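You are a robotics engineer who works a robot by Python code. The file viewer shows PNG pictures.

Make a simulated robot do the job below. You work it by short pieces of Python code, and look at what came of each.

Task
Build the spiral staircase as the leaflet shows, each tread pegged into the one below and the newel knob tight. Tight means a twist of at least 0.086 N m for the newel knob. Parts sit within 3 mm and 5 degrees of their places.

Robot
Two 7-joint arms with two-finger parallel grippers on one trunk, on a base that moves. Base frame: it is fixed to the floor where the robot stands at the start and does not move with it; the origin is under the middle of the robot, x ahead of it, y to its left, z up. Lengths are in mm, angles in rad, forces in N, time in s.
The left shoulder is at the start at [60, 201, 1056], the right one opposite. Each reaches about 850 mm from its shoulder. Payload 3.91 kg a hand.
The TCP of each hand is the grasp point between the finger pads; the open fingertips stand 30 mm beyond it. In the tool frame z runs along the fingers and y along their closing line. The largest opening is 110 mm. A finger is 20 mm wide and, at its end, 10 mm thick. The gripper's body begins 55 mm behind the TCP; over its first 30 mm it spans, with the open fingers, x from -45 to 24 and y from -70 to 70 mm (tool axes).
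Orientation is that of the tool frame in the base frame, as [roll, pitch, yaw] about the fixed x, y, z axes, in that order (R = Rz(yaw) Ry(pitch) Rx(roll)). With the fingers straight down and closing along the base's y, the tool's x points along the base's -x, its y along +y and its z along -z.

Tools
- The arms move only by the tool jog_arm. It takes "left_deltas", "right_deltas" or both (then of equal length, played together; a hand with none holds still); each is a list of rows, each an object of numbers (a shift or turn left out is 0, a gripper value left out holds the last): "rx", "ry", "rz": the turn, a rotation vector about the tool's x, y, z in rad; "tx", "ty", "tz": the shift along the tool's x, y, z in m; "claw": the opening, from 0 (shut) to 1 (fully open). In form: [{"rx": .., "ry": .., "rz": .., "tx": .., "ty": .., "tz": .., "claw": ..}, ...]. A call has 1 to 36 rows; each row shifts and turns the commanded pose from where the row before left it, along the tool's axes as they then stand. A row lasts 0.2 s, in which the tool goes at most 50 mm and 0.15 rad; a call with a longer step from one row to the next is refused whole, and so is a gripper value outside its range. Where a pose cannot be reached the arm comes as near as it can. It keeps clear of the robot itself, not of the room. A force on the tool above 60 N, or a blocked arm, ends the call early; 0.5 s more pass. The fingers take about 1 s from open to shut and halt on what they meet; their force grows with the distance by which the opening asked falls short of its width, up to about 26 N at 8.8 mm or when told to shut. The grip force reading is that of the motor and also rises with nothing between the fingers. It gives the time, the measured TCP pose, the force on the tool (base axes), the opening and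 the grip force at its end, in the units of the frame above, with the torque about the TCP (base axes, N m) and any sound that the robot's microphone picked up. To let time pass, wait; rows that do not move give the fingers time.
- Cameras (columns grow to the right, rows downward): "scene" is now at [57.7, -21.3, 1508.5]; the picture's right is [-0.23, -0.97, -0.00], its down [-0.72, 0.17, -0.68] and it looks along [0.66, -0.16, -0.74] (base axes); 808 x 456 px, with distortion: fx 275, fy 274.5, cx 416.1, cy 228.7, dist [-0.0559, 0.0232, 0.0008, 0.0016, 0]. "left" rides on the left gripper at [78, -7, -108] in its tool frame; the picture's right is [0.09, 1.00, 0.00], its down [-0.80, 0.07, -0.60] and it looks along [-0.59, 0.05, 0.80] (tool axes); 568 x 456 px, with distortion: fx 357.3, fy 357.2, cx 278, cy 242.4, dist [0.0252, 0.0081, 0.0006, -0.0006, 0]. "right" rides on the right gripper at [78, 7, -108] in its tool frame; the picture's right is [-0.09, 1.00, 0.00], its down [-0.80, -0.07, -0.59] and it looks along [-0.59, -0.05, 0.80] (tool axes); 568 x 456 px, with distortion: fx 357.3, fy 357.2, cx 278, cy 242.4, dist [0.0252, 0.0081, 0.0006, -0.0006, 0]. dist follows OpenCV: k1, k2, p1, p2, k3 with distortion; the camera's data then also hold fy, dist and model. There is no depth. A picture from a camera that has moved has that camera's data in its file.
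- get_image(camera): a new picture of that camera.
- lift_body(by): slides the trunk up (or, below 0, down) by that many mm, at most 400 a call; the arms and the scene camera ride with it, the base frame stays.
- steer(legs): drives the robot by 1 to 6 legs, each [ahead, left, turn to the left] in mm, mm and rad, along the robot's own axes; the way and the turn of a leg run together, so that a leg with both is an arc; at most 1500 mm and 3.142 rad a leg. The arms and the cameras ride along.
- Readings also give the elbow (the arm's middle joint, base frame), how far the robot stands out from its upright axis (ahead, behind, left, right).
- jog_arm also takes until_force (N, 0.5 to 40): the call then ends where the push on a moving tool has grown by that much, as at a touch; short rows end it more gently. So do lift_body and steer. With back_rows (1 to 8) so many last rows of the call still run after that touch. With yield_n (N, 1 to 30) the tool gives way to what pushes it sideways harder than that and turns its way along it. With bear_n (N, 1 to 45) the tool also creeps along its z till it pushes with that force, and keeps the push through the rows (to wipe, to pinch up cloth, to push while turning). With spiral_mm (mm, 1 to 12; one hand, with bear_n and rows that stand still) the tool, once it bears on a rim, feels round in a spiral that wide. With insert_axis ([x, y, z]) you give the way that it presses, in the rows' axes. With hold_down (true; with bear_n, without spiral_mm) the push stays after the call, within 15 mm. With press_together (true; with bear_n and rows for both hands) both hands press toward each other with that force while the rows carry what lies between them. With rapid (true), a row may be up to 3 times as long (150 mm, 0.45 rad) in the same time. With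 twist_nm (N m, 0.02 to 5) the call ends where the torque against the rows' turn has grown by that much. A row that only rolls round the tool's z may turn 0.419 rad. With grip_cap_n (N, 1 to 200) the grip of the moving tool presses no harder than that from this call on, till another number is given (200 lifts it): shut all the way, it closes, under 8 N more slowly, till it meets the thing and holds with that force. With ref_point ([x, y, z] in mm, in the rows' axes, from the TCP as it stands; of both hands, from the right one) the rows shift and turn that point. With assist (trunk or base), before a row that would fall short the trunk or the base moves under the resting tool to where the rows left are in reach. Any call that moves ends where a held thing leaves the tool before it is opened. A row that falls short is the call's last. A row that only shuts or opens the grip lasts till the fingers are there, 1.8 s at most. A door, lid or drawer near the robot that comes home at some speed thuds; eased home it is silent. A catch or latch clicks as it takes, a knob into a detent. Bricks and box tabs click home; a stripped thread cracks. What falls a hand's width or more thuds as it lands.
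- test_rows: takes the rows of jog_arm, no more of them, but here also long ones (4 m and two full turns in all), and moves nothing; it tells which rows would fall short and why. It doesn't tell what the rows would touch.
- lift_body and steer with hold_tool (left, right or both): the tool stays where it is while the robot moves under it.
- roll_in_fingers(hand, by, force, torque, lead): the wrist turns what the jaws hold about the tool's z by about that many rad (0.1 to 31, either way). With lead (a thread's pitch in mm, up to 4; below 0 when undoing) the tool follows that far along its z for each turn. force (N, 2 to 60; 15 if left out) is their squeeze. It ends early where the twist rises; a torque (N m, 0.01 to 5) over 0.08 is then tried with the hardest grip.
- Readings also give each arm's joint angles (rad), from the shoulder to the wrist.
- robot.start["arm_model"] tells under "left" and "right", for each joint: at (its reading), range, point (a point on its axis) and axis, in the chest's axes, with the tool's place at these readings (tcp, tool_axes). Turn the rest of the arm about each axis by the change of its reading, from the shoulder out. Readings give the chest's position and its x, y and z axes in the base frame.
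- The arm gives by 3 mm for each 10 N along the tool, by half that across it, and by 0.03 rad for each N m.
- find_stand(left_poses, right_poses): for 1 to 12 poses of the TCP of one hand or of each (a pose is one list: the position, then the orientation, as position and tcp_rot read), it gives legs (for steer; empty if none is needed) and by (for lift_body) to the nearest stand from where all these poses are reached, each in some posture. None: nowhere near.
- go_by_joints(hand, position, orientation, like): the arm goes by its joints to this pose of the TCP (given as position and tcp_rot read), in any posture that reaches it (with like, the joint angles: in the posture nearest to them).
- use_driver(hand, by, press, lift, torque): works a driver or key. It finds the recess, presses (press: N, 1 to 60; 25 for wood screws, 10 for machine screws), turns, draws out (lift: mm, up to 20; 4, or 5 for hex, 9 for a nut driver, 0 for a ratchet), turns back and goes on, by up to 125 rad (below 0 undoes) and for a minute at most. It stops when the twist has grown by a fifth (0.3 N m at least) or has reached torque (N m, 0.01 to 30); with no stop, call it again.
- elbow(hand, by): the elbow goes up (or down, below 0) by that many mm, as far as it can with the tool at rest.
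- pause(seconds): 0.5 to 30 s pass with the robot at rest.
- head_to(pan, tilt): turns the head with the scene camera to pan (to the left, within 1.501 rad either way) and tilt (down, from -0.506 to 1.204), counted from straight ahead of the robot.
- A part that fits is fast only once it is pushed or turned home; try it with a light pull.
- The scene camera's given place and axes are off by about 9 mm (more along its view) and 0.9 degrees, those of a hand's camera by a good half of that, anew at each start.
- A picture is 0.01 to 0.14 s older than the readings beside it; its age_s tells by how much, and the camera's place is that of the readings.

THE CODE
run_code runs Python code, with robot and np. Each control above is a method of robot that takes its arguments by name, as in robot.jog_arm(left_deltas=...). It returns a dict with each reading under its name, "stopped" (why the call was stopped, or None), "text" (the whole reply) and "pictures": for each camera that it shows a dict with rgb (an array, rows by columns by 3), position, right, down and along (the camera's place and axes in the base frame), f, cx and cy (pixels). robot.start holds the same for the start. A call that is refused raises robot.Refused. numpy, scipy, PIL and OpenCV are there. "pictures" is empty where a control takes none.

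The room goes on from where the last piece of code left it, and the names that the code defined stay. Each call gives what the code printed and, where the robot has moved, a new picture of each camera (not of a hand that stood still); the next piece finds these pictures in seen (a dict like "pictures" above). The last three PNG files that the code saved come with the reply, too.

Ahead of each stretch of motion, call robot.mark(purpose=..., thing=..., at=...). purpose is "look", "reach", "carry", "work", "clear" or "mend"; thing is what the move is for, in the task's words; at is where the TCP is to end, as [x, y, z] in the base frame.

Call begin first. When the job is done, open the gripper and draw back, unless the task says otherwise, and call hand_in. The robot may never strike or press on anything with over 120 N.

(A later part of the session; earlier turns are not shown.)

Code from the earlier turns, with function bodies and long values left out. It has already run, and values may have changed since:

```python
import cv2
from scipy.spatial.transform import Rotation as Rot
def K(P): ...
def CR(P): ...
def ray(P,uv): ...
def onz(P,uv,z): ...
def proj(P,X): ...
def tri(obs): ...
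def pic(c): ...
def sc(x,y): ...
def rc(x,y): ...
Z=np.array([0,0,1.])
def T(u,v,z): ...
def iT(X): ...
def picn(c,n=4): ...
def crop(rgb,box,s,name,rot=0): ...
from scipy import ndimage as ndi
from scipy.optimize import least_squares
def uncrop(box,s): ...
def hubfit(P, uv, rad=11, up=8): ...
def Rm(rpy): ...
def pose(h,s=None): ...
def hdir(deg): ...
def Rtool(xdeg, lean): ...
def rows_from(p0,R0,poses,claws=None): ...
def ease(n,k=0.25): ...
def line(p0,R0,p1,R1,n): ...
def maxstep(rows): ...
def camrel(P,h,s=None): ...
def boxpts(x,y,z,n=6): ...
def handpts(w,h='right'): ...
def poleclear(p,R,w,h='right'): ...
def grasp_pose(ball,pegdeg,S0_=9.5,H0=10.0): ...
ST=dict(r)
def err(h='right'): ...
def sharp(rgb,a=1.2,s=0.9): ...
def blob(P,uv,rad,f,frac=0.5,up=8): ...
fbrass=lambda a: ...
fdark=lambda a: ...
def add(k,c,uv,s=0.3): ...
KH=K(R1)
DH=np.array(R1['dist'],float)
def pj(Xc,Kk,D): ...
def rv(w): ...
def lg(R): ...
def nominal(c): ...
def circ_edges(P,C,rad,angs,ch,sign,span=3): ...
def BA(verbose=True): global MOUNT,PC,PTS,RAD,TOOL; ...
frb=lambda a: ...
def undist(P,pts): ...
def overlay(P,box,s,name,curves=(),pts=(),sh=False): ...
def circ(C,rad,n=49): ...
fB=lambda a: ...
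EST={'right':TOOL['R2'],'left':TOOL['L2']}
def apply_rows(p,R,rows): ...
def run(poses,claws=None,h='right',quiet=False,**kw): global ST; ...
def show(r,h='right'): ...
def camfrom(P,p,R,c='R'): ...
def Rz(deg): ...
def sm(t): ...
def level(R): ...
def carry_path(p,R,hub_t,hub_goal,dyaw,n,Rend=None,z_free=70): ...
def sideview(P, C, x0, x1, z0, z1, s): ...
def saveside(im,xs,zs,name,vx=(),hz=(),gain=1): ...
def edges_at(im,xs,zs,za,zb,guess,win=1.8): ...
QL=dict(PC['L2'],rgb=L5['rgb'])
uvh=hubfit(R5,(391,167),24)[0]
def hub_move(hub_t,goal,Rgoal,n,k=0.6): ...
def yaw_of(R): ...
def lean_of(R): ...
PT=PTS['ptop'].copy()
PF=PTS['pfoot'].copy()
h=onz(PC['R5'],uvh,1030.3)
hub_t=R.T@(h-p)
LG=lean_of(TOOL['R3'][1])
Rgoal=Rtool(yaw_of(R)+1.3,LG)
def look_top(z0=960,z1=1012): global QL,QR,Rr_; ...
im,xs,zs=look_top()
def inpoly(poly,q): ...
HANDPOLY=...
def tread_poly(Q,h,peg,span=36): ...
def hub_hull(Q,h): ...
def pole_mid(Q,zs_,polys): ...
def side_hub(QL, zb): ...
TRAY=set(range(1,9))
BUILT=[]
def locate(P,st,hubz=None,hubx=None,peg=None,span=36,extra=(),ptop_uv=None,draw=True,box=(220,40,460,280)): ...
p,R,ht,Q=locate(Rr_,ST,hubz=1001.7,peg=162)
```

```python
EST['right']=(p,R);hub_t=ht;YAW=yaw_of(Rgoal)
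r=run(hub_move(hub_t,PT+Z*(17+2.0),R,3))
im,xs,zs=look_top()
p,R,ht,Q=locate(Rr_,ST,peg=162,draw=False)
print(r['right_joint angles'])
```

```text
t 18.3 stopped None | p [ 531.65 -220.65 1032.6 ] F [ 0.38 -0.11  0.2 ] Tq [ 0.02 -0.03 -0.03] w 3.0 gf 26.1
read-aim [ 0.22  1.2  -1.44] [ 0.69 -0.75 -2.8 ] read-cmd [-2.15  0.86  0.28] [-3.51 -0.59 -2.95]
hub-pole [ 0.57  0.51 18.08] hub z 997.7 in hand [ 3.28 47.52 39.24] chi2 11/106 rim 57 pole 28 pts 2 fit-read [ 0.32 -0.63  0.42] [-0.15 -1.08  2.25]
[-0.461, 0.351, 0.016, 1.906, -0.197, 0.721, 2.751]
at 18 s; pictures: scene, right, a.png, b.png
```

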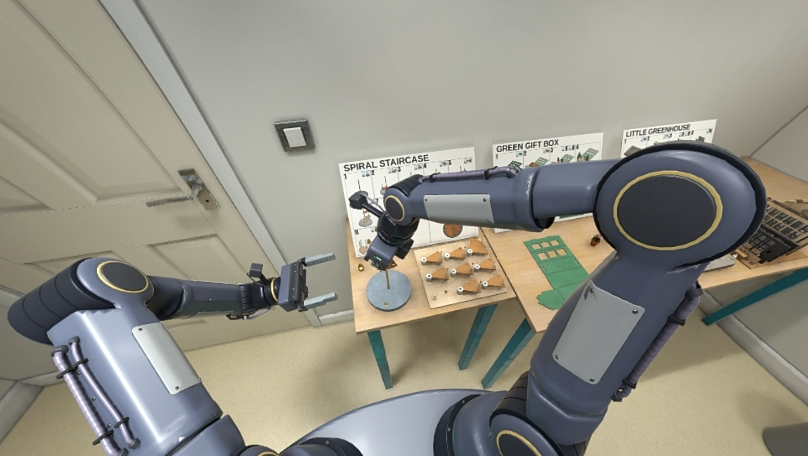

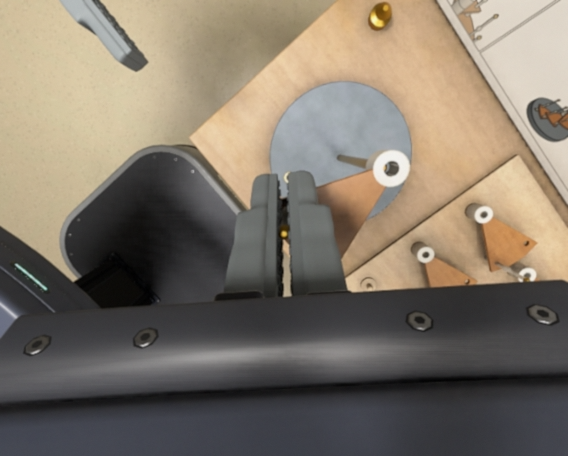

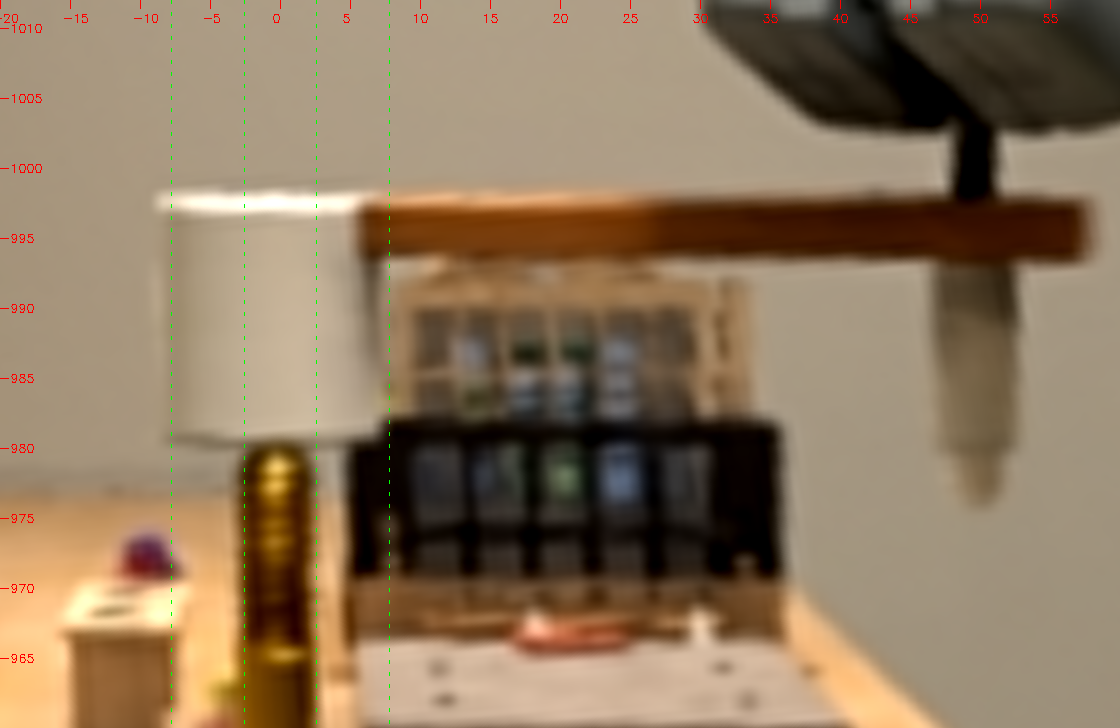

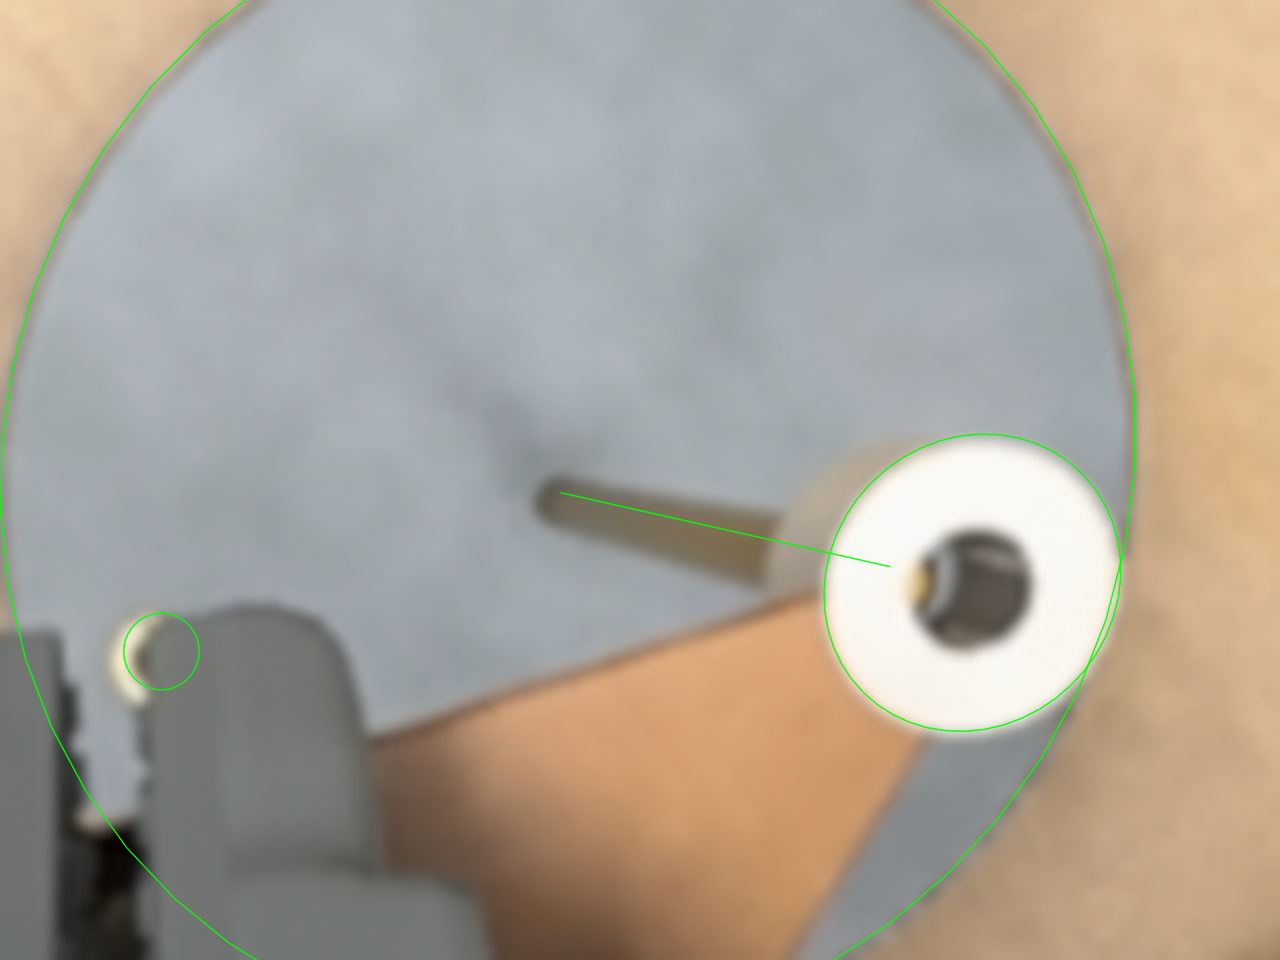

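```python
EST['right']=(p,R);hub_t=ht;h=p+R@hub_t;c=(PT-h)*[1,1,0]*0.8
ps=[(p+c-Z*d,R) for d in (0.3,1.2,2.2,3.4,5,7,10)]
r=run(ps,until_force=3)
im,xs,zs=look_top(950,1002)
p,R,ht,Q=locate(Rr_,ST,peg=162,draw=False)
```

```text
t 20.1 stopped None | p [ 533.18 -219.33 1023.2 ] F [-0.55 -0.46 -0.4 ] Tq [ 0.03 -0.02  0.  ] w 2.9 gf 26.0
read-aim [1.67 2.36 0.18] [ 0.15  1.08 -2.25] read-cmd [-0.14  2.55  0.88] [-3.51 -0.59 -2.95]
hub-pole [0.7  0.36 8.78] hub z 988.4 in hand [ 2.74 47.72 38.91] chi2 11/107 rim 60 pole 26 pts 2 fit-read [-0.87 -1.43  0.45] [-0.07 -0.6   1.35]
at 20 s; pictures: scene, right, a.png, b.png
```

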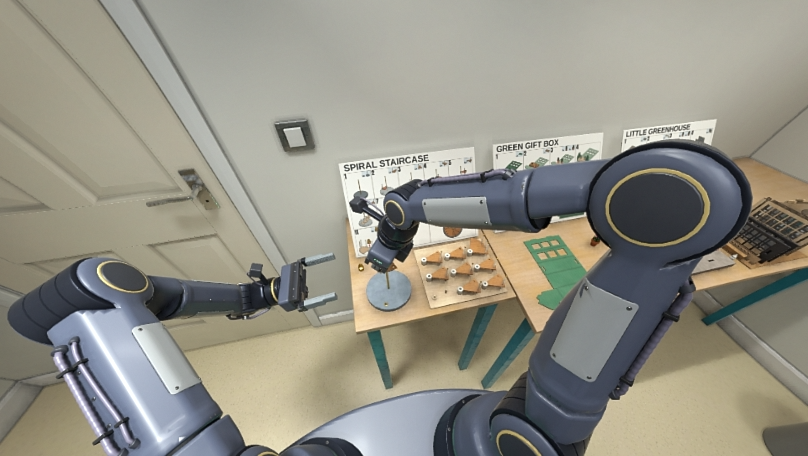

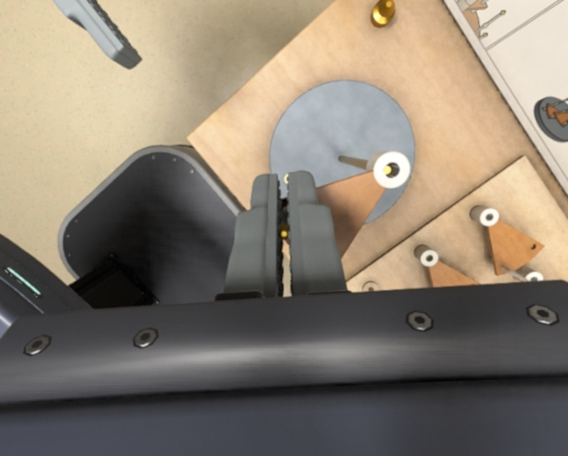

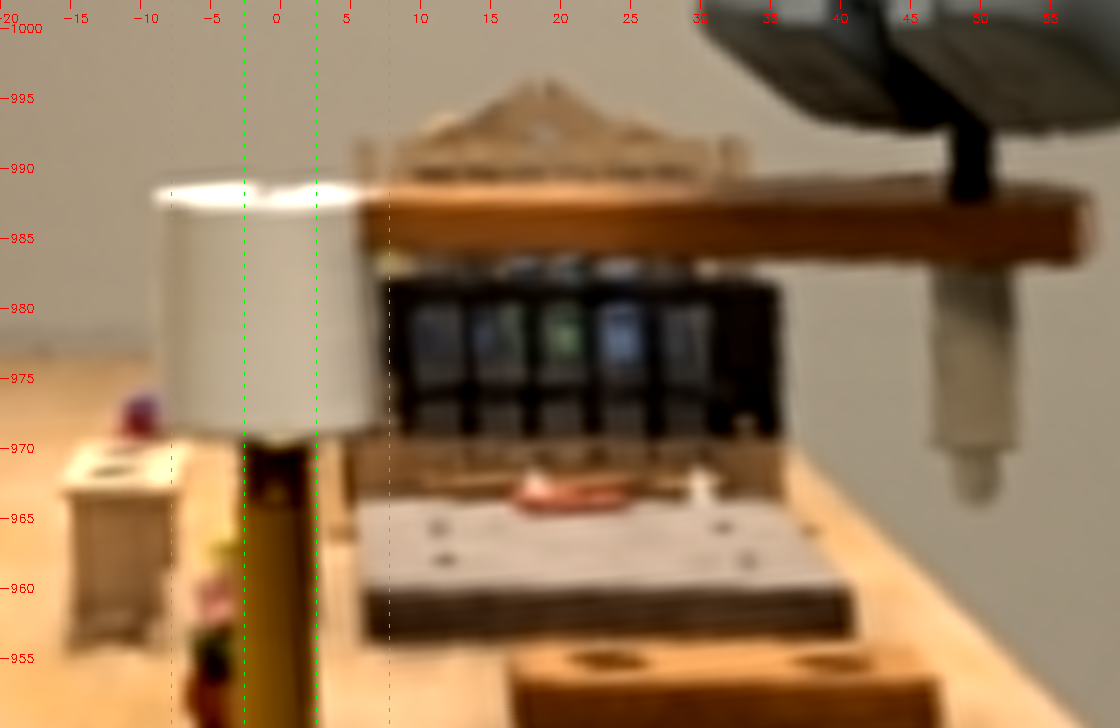

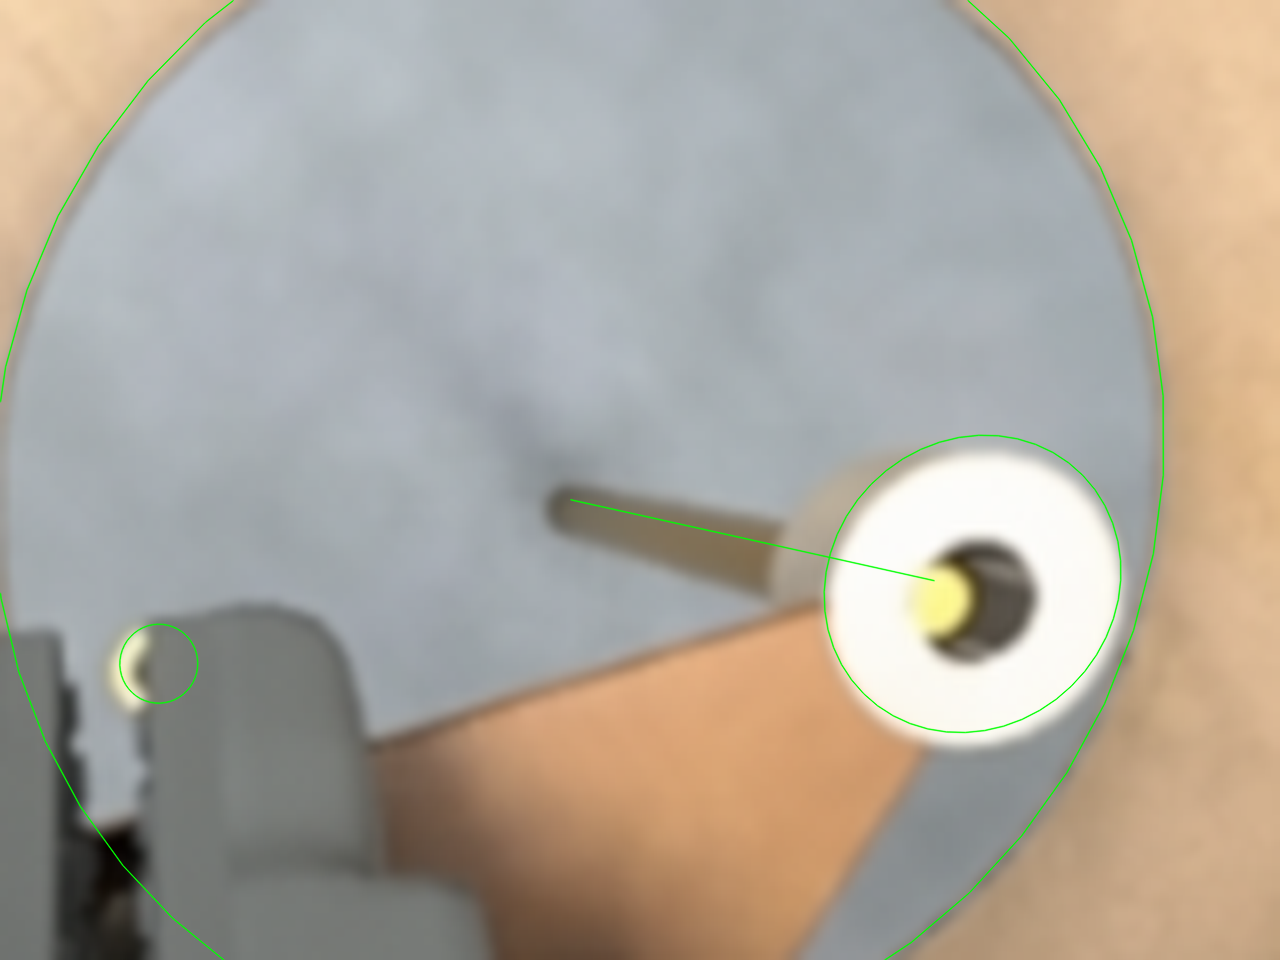

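```python
EST['right']=(p,R);hub_t=ht
ball_t=np.array([6.06,0,-7.5]);up_t=level(TOOL['R3'][1]).T@Z
peg_t=ball_t-up_t*(44.8+17+4)
def polar(X): d=iT(X-PF);return round(float(np.hypot(*d[:2])),2),round(float(np.degrees(np.arctan2(d[1],d[0]))%360),2),round(float(d[2]),1)
print('ball',polar(p+R@ball_t),'peg',polar(p+R@peg_t),'hole',polar(PTS['bhole']))
def slide(peg_goal,n,k=0.25,Rgoal=None):
    p,R=EST['right'];g0=p+R@peg_t;ps=[];Rgoal=R if Rgoal is None else Rgoal;w=lg(Rgoal@R.T)/1000
    for s in ease(n,0.12):
        a=min(1,s/k);g=g0+(peg_goal-g0)*a;g[2]=g0[2]+(peg_goal[2]-g0[2])*s;Q=Rot.from_rotvec(w*a).as_matrix()@R;ps.append((g-Q@peg_t,Q))
    return ps
g=PF+hdir(161.95)*50.1;g[2]=PF[2]+75
r=run(slide(g,17),until_force=5)
Rr_=picn('right',6)
p,R,ht,Q=locate(Rr_,ST,peg=162,box=(220,0,540,290));print('peg',polar(p+R@peg_t))
```

```text
ball (49.19, 160.99, 217.6) peg (49.31, 160.98, 151.8) hole (49.96, 161.92, 0.3)
t 23.8 stopped None | p [ 533.1  -220.66  946.  ] F [-0.53  0.68 -0.5 ] Tq [0.01 0.02 0.  ] w 3.0 gf 26.0
read-aim [ 1.8   0.64 -0.81] [ 0.07  0.6  -1.35] read-cmd [0.88 1.49 0.51] [-3.51 -0.59 -2.95]
hub-pole [  0.11  -0.16 -67.2 ] hub z 912.4 in hand [ 2.8  47.51 39.01] chi2 17/100 rim 65 pole 16 pts 1 fit-read [-1.24 -0.85  1.76] [ 0.27 -0.07  1.87]
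peg (49.54, 161.97, 75.9)
at 24 s; pictures: scene, right, b.png
```

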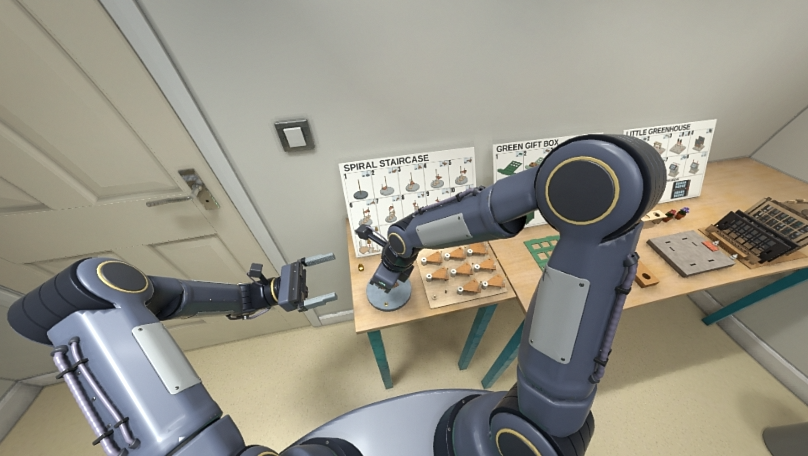

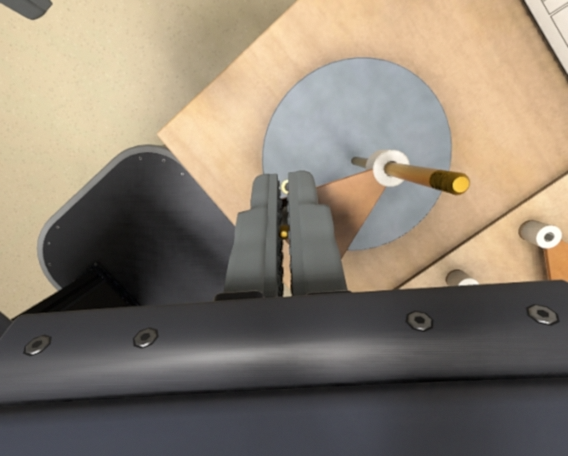

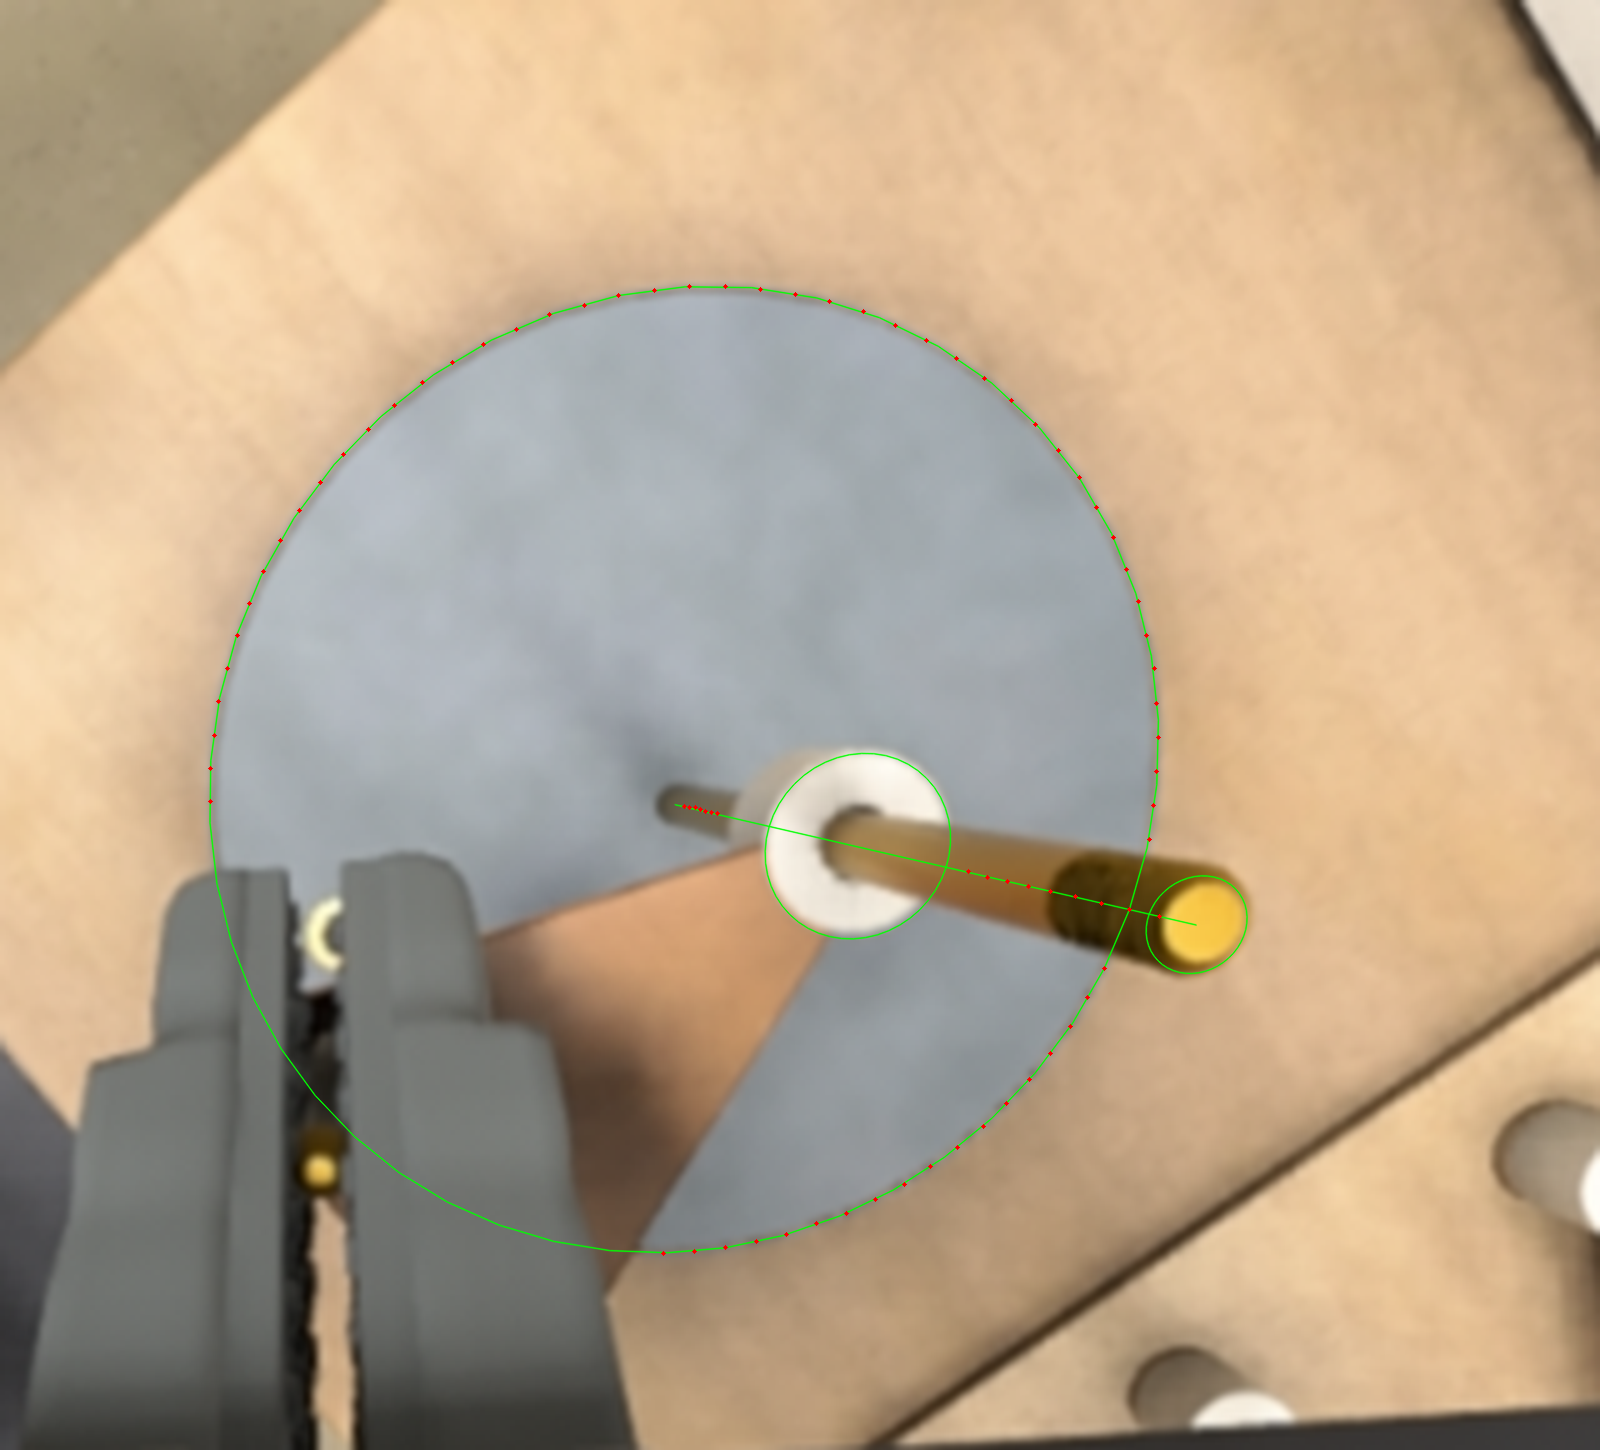

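```python
EST['right']=(p,R);hub_t=ht
g=PF+hdir(161.95)*49.9;g[2]=PF[2]+3
r=run(slide(g,16),until_force=5)
Rr_=picn('right',6)
p,R,ht,Q=locate(Rr_,ST,peg=162,box=(220,0,568,290));print('peg',polar(p+R@peg_t))
Lx=picn('left',12);QL=dict(PC['L2'],rgb=Lx['rgb'])
im,xs,zs,eL=sideview(QL,PTS['bhole'],-62,18,800,850,14);saveside(im,xs,zs,'a.png',vx=(0,),gain=1.3)
```

```text
t 27.3 stopped None | p [ 531.73 -219.32  873.6 ] F [3.13 0.02 0.9 ] Tq [-0.04 -0.12 -0.01] w 3.0 gf 26.2
read-aim [ 0.2   2.07 -1.21] [-1.91 -5.8  -1.16] read-cmd [-0.11  2.47  1.06] [-5.14 -6.45 -2.24]
hub-pole [  -0.73    0.68 -139.44] hub z 840.2 in hand [ 3.17 47.12 39.3 ] chi2 25/95 rim 60 pole 18 pts 0 fit-read [-0.82 -1.89  1.8 ] [-0.54  1.21  1.7 ]
peg (50.25, 162.03, 3.6)
at 27 s; pictures: scene, right, b.png, a.png
```

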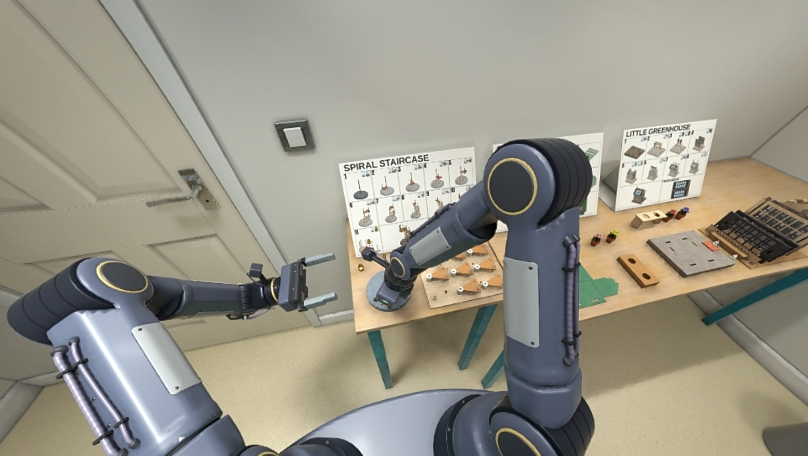

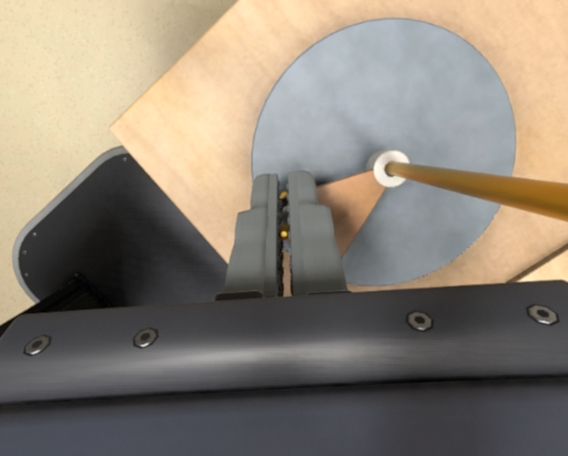

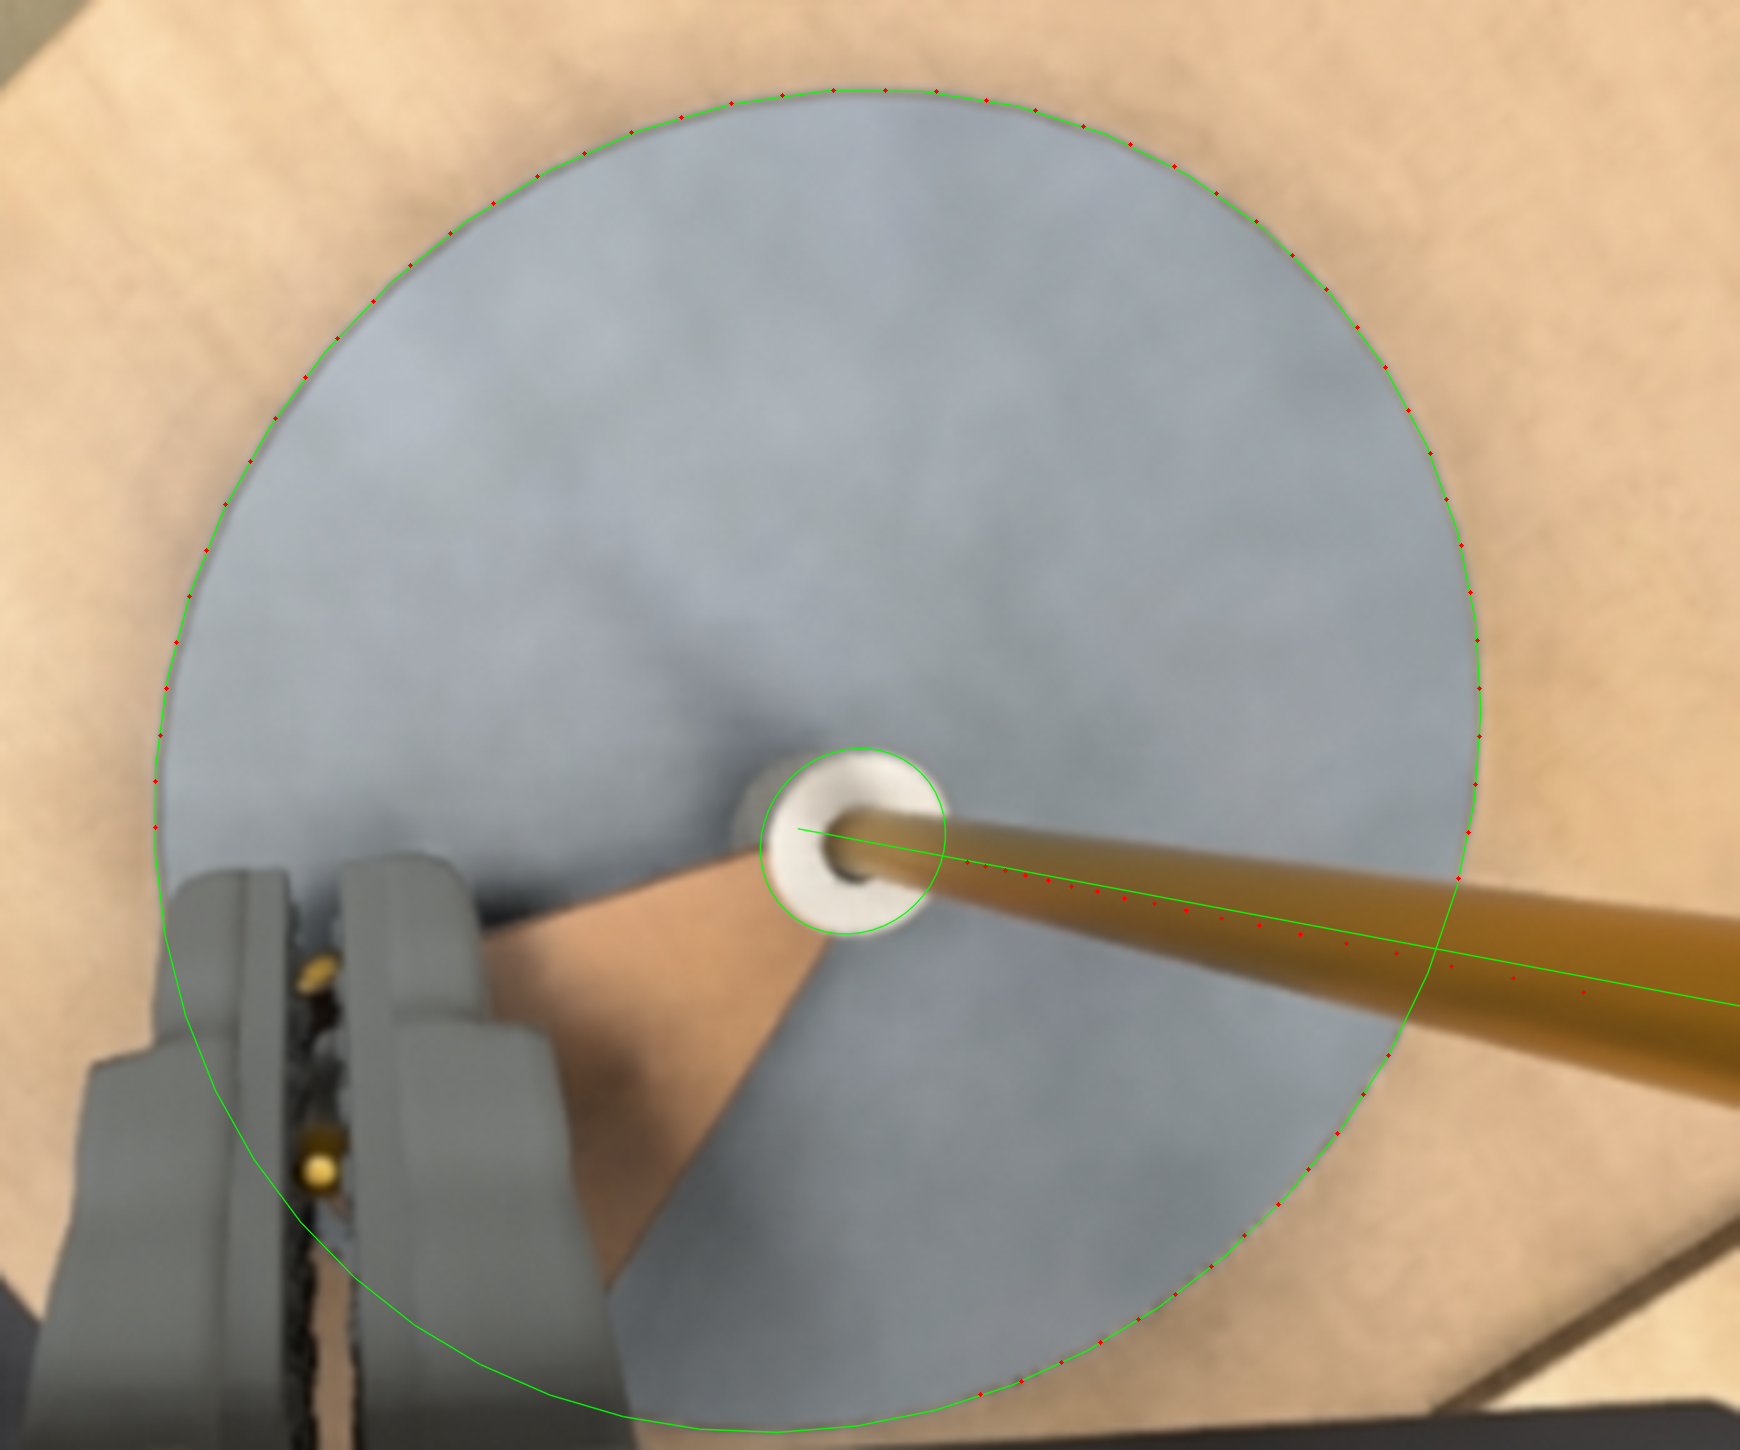

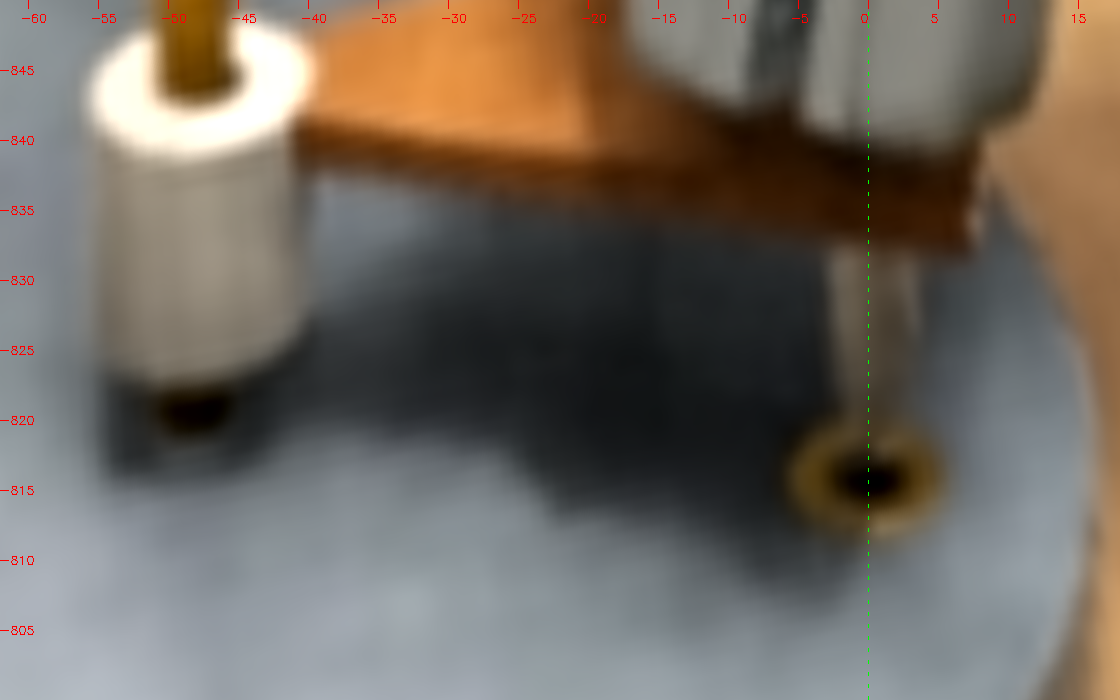

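```python
EST['right']=(p,R);hub_t=ht
c=-hdir(162)*0.9
robot.mark(purpose='work',thing='first tread',at=[float(x) for x in p+c-Z*8])
ps=[(p+c-Z*d,R) for d in (0.5,1.7,3,4.2,5.4,6.4,7.3,8.1,8.8,9.5,10.2)]
r=run(ps,until_force=7)
Rr_=picn('right',6)
p,R,ht,Q=locate(Rr_,ST,peg=162,draw=False);print('peg',polar(p+R@peg_t))
Lx=picn('left',12);QL=dict(PC['L2'],rgb=Lx['rgb'])
im,xs,zs,eL=sideview(QL,PTS['bhole'],-62,18,800,850,14);saveside(im,xs,zs,'a.png',vx=(0,),gain=1.3)
```

```text
t 29.6 stopped stopped in row 9 (right hand): the force on the tool changed by as much as was asked; the commanded pose now lies on the row's line, as far along as the tool got | p [ 533.28 -220.4   868.  ] F [-1.33  0.81  1.3 ] Tq [0.04 0.02 0.01] w 2.8 gf 26.1
["stopped in row 9 (right hand): the force on the tool changed by as much as was asked; the commanded pose now lies on the row's line, as far along as the tool got"]
read-aim [1.52 1.08 2.8 ] [3.57 1.42 4.85] read-cmd [0.64 1.61 5.67] [-2.09 -3.83  4.31]
hub-pole [   0.41    1.02 -146.26] hub z 833.3 in hand [ 3.17 47.12 39.3 ] chi2 26/92 rim 58 pole 17 pts 0 fit-read [-1.2  -0.72  0.71] [-2.09  0.88 -0.76]
peg (49.32, 161.46, -3.1)
at 30 s; pictures: scene, right, a.png
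```

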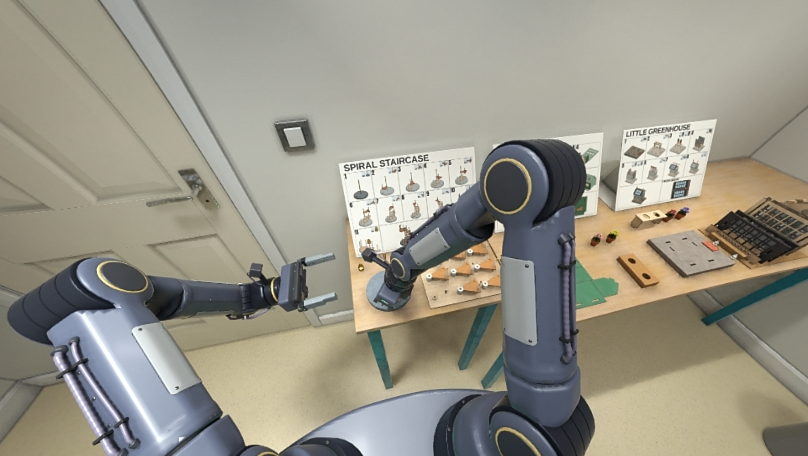

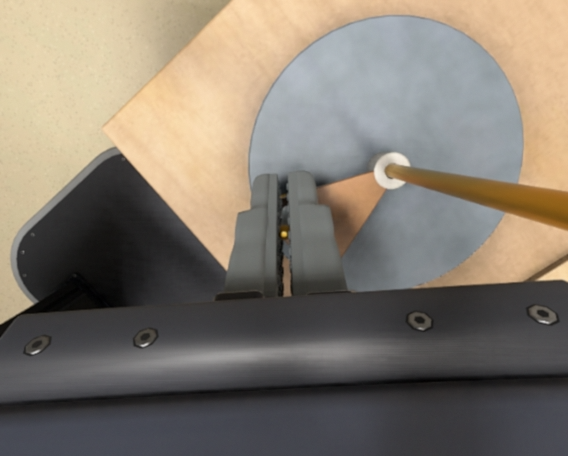

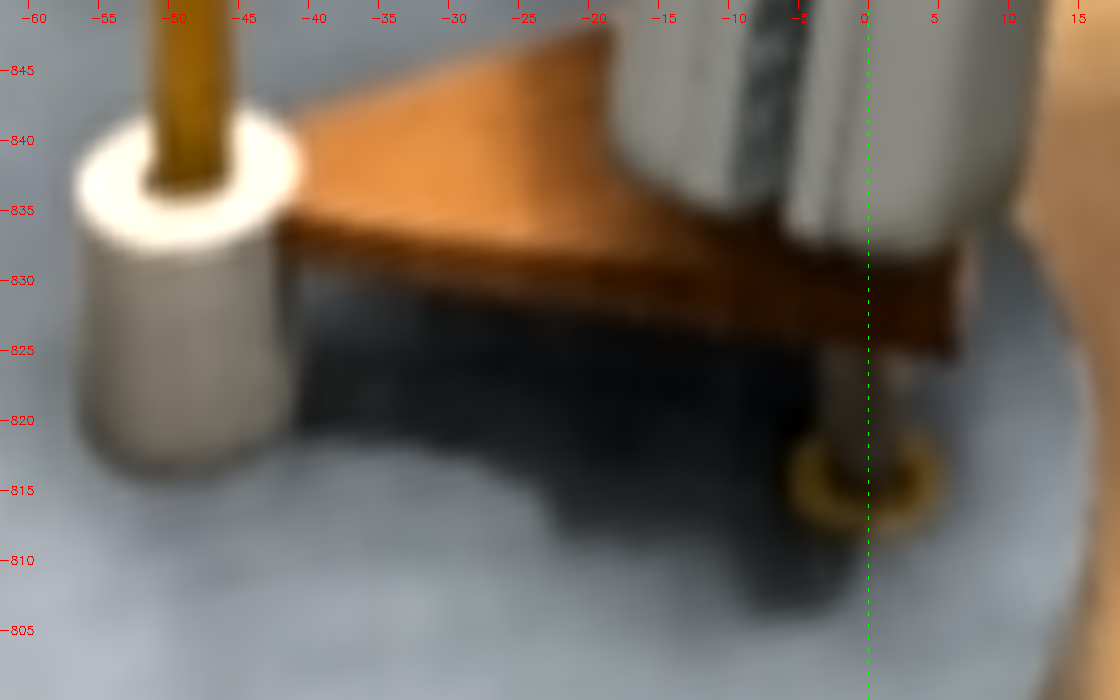

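```python
Lx=picn('left',24);QL=dict(PC['L2'],rgb=(Lx['rgb']/255)**0.7*255)
overlay(QL,(238,245,328,305),16,'a.png',[circ(PF,7.8),circ(PF+Z*17,7.8),circ(PTS['bhole'],5.2),circ(PTS['bhole'],3),circ(PTS['bhole']+Z*13,3)],sh=True)
crop(sharp(QL['rgb']),(238,245,328,305),16,'b.png')
overlay(PC['L2'],(238,245,328,305),16,'c.png',[circ(PF,2.6),circ(PTS['bhole'],5.2)],sh=True)
```

```text
at 30 s; pictures: a.png, b.png, c.png
```

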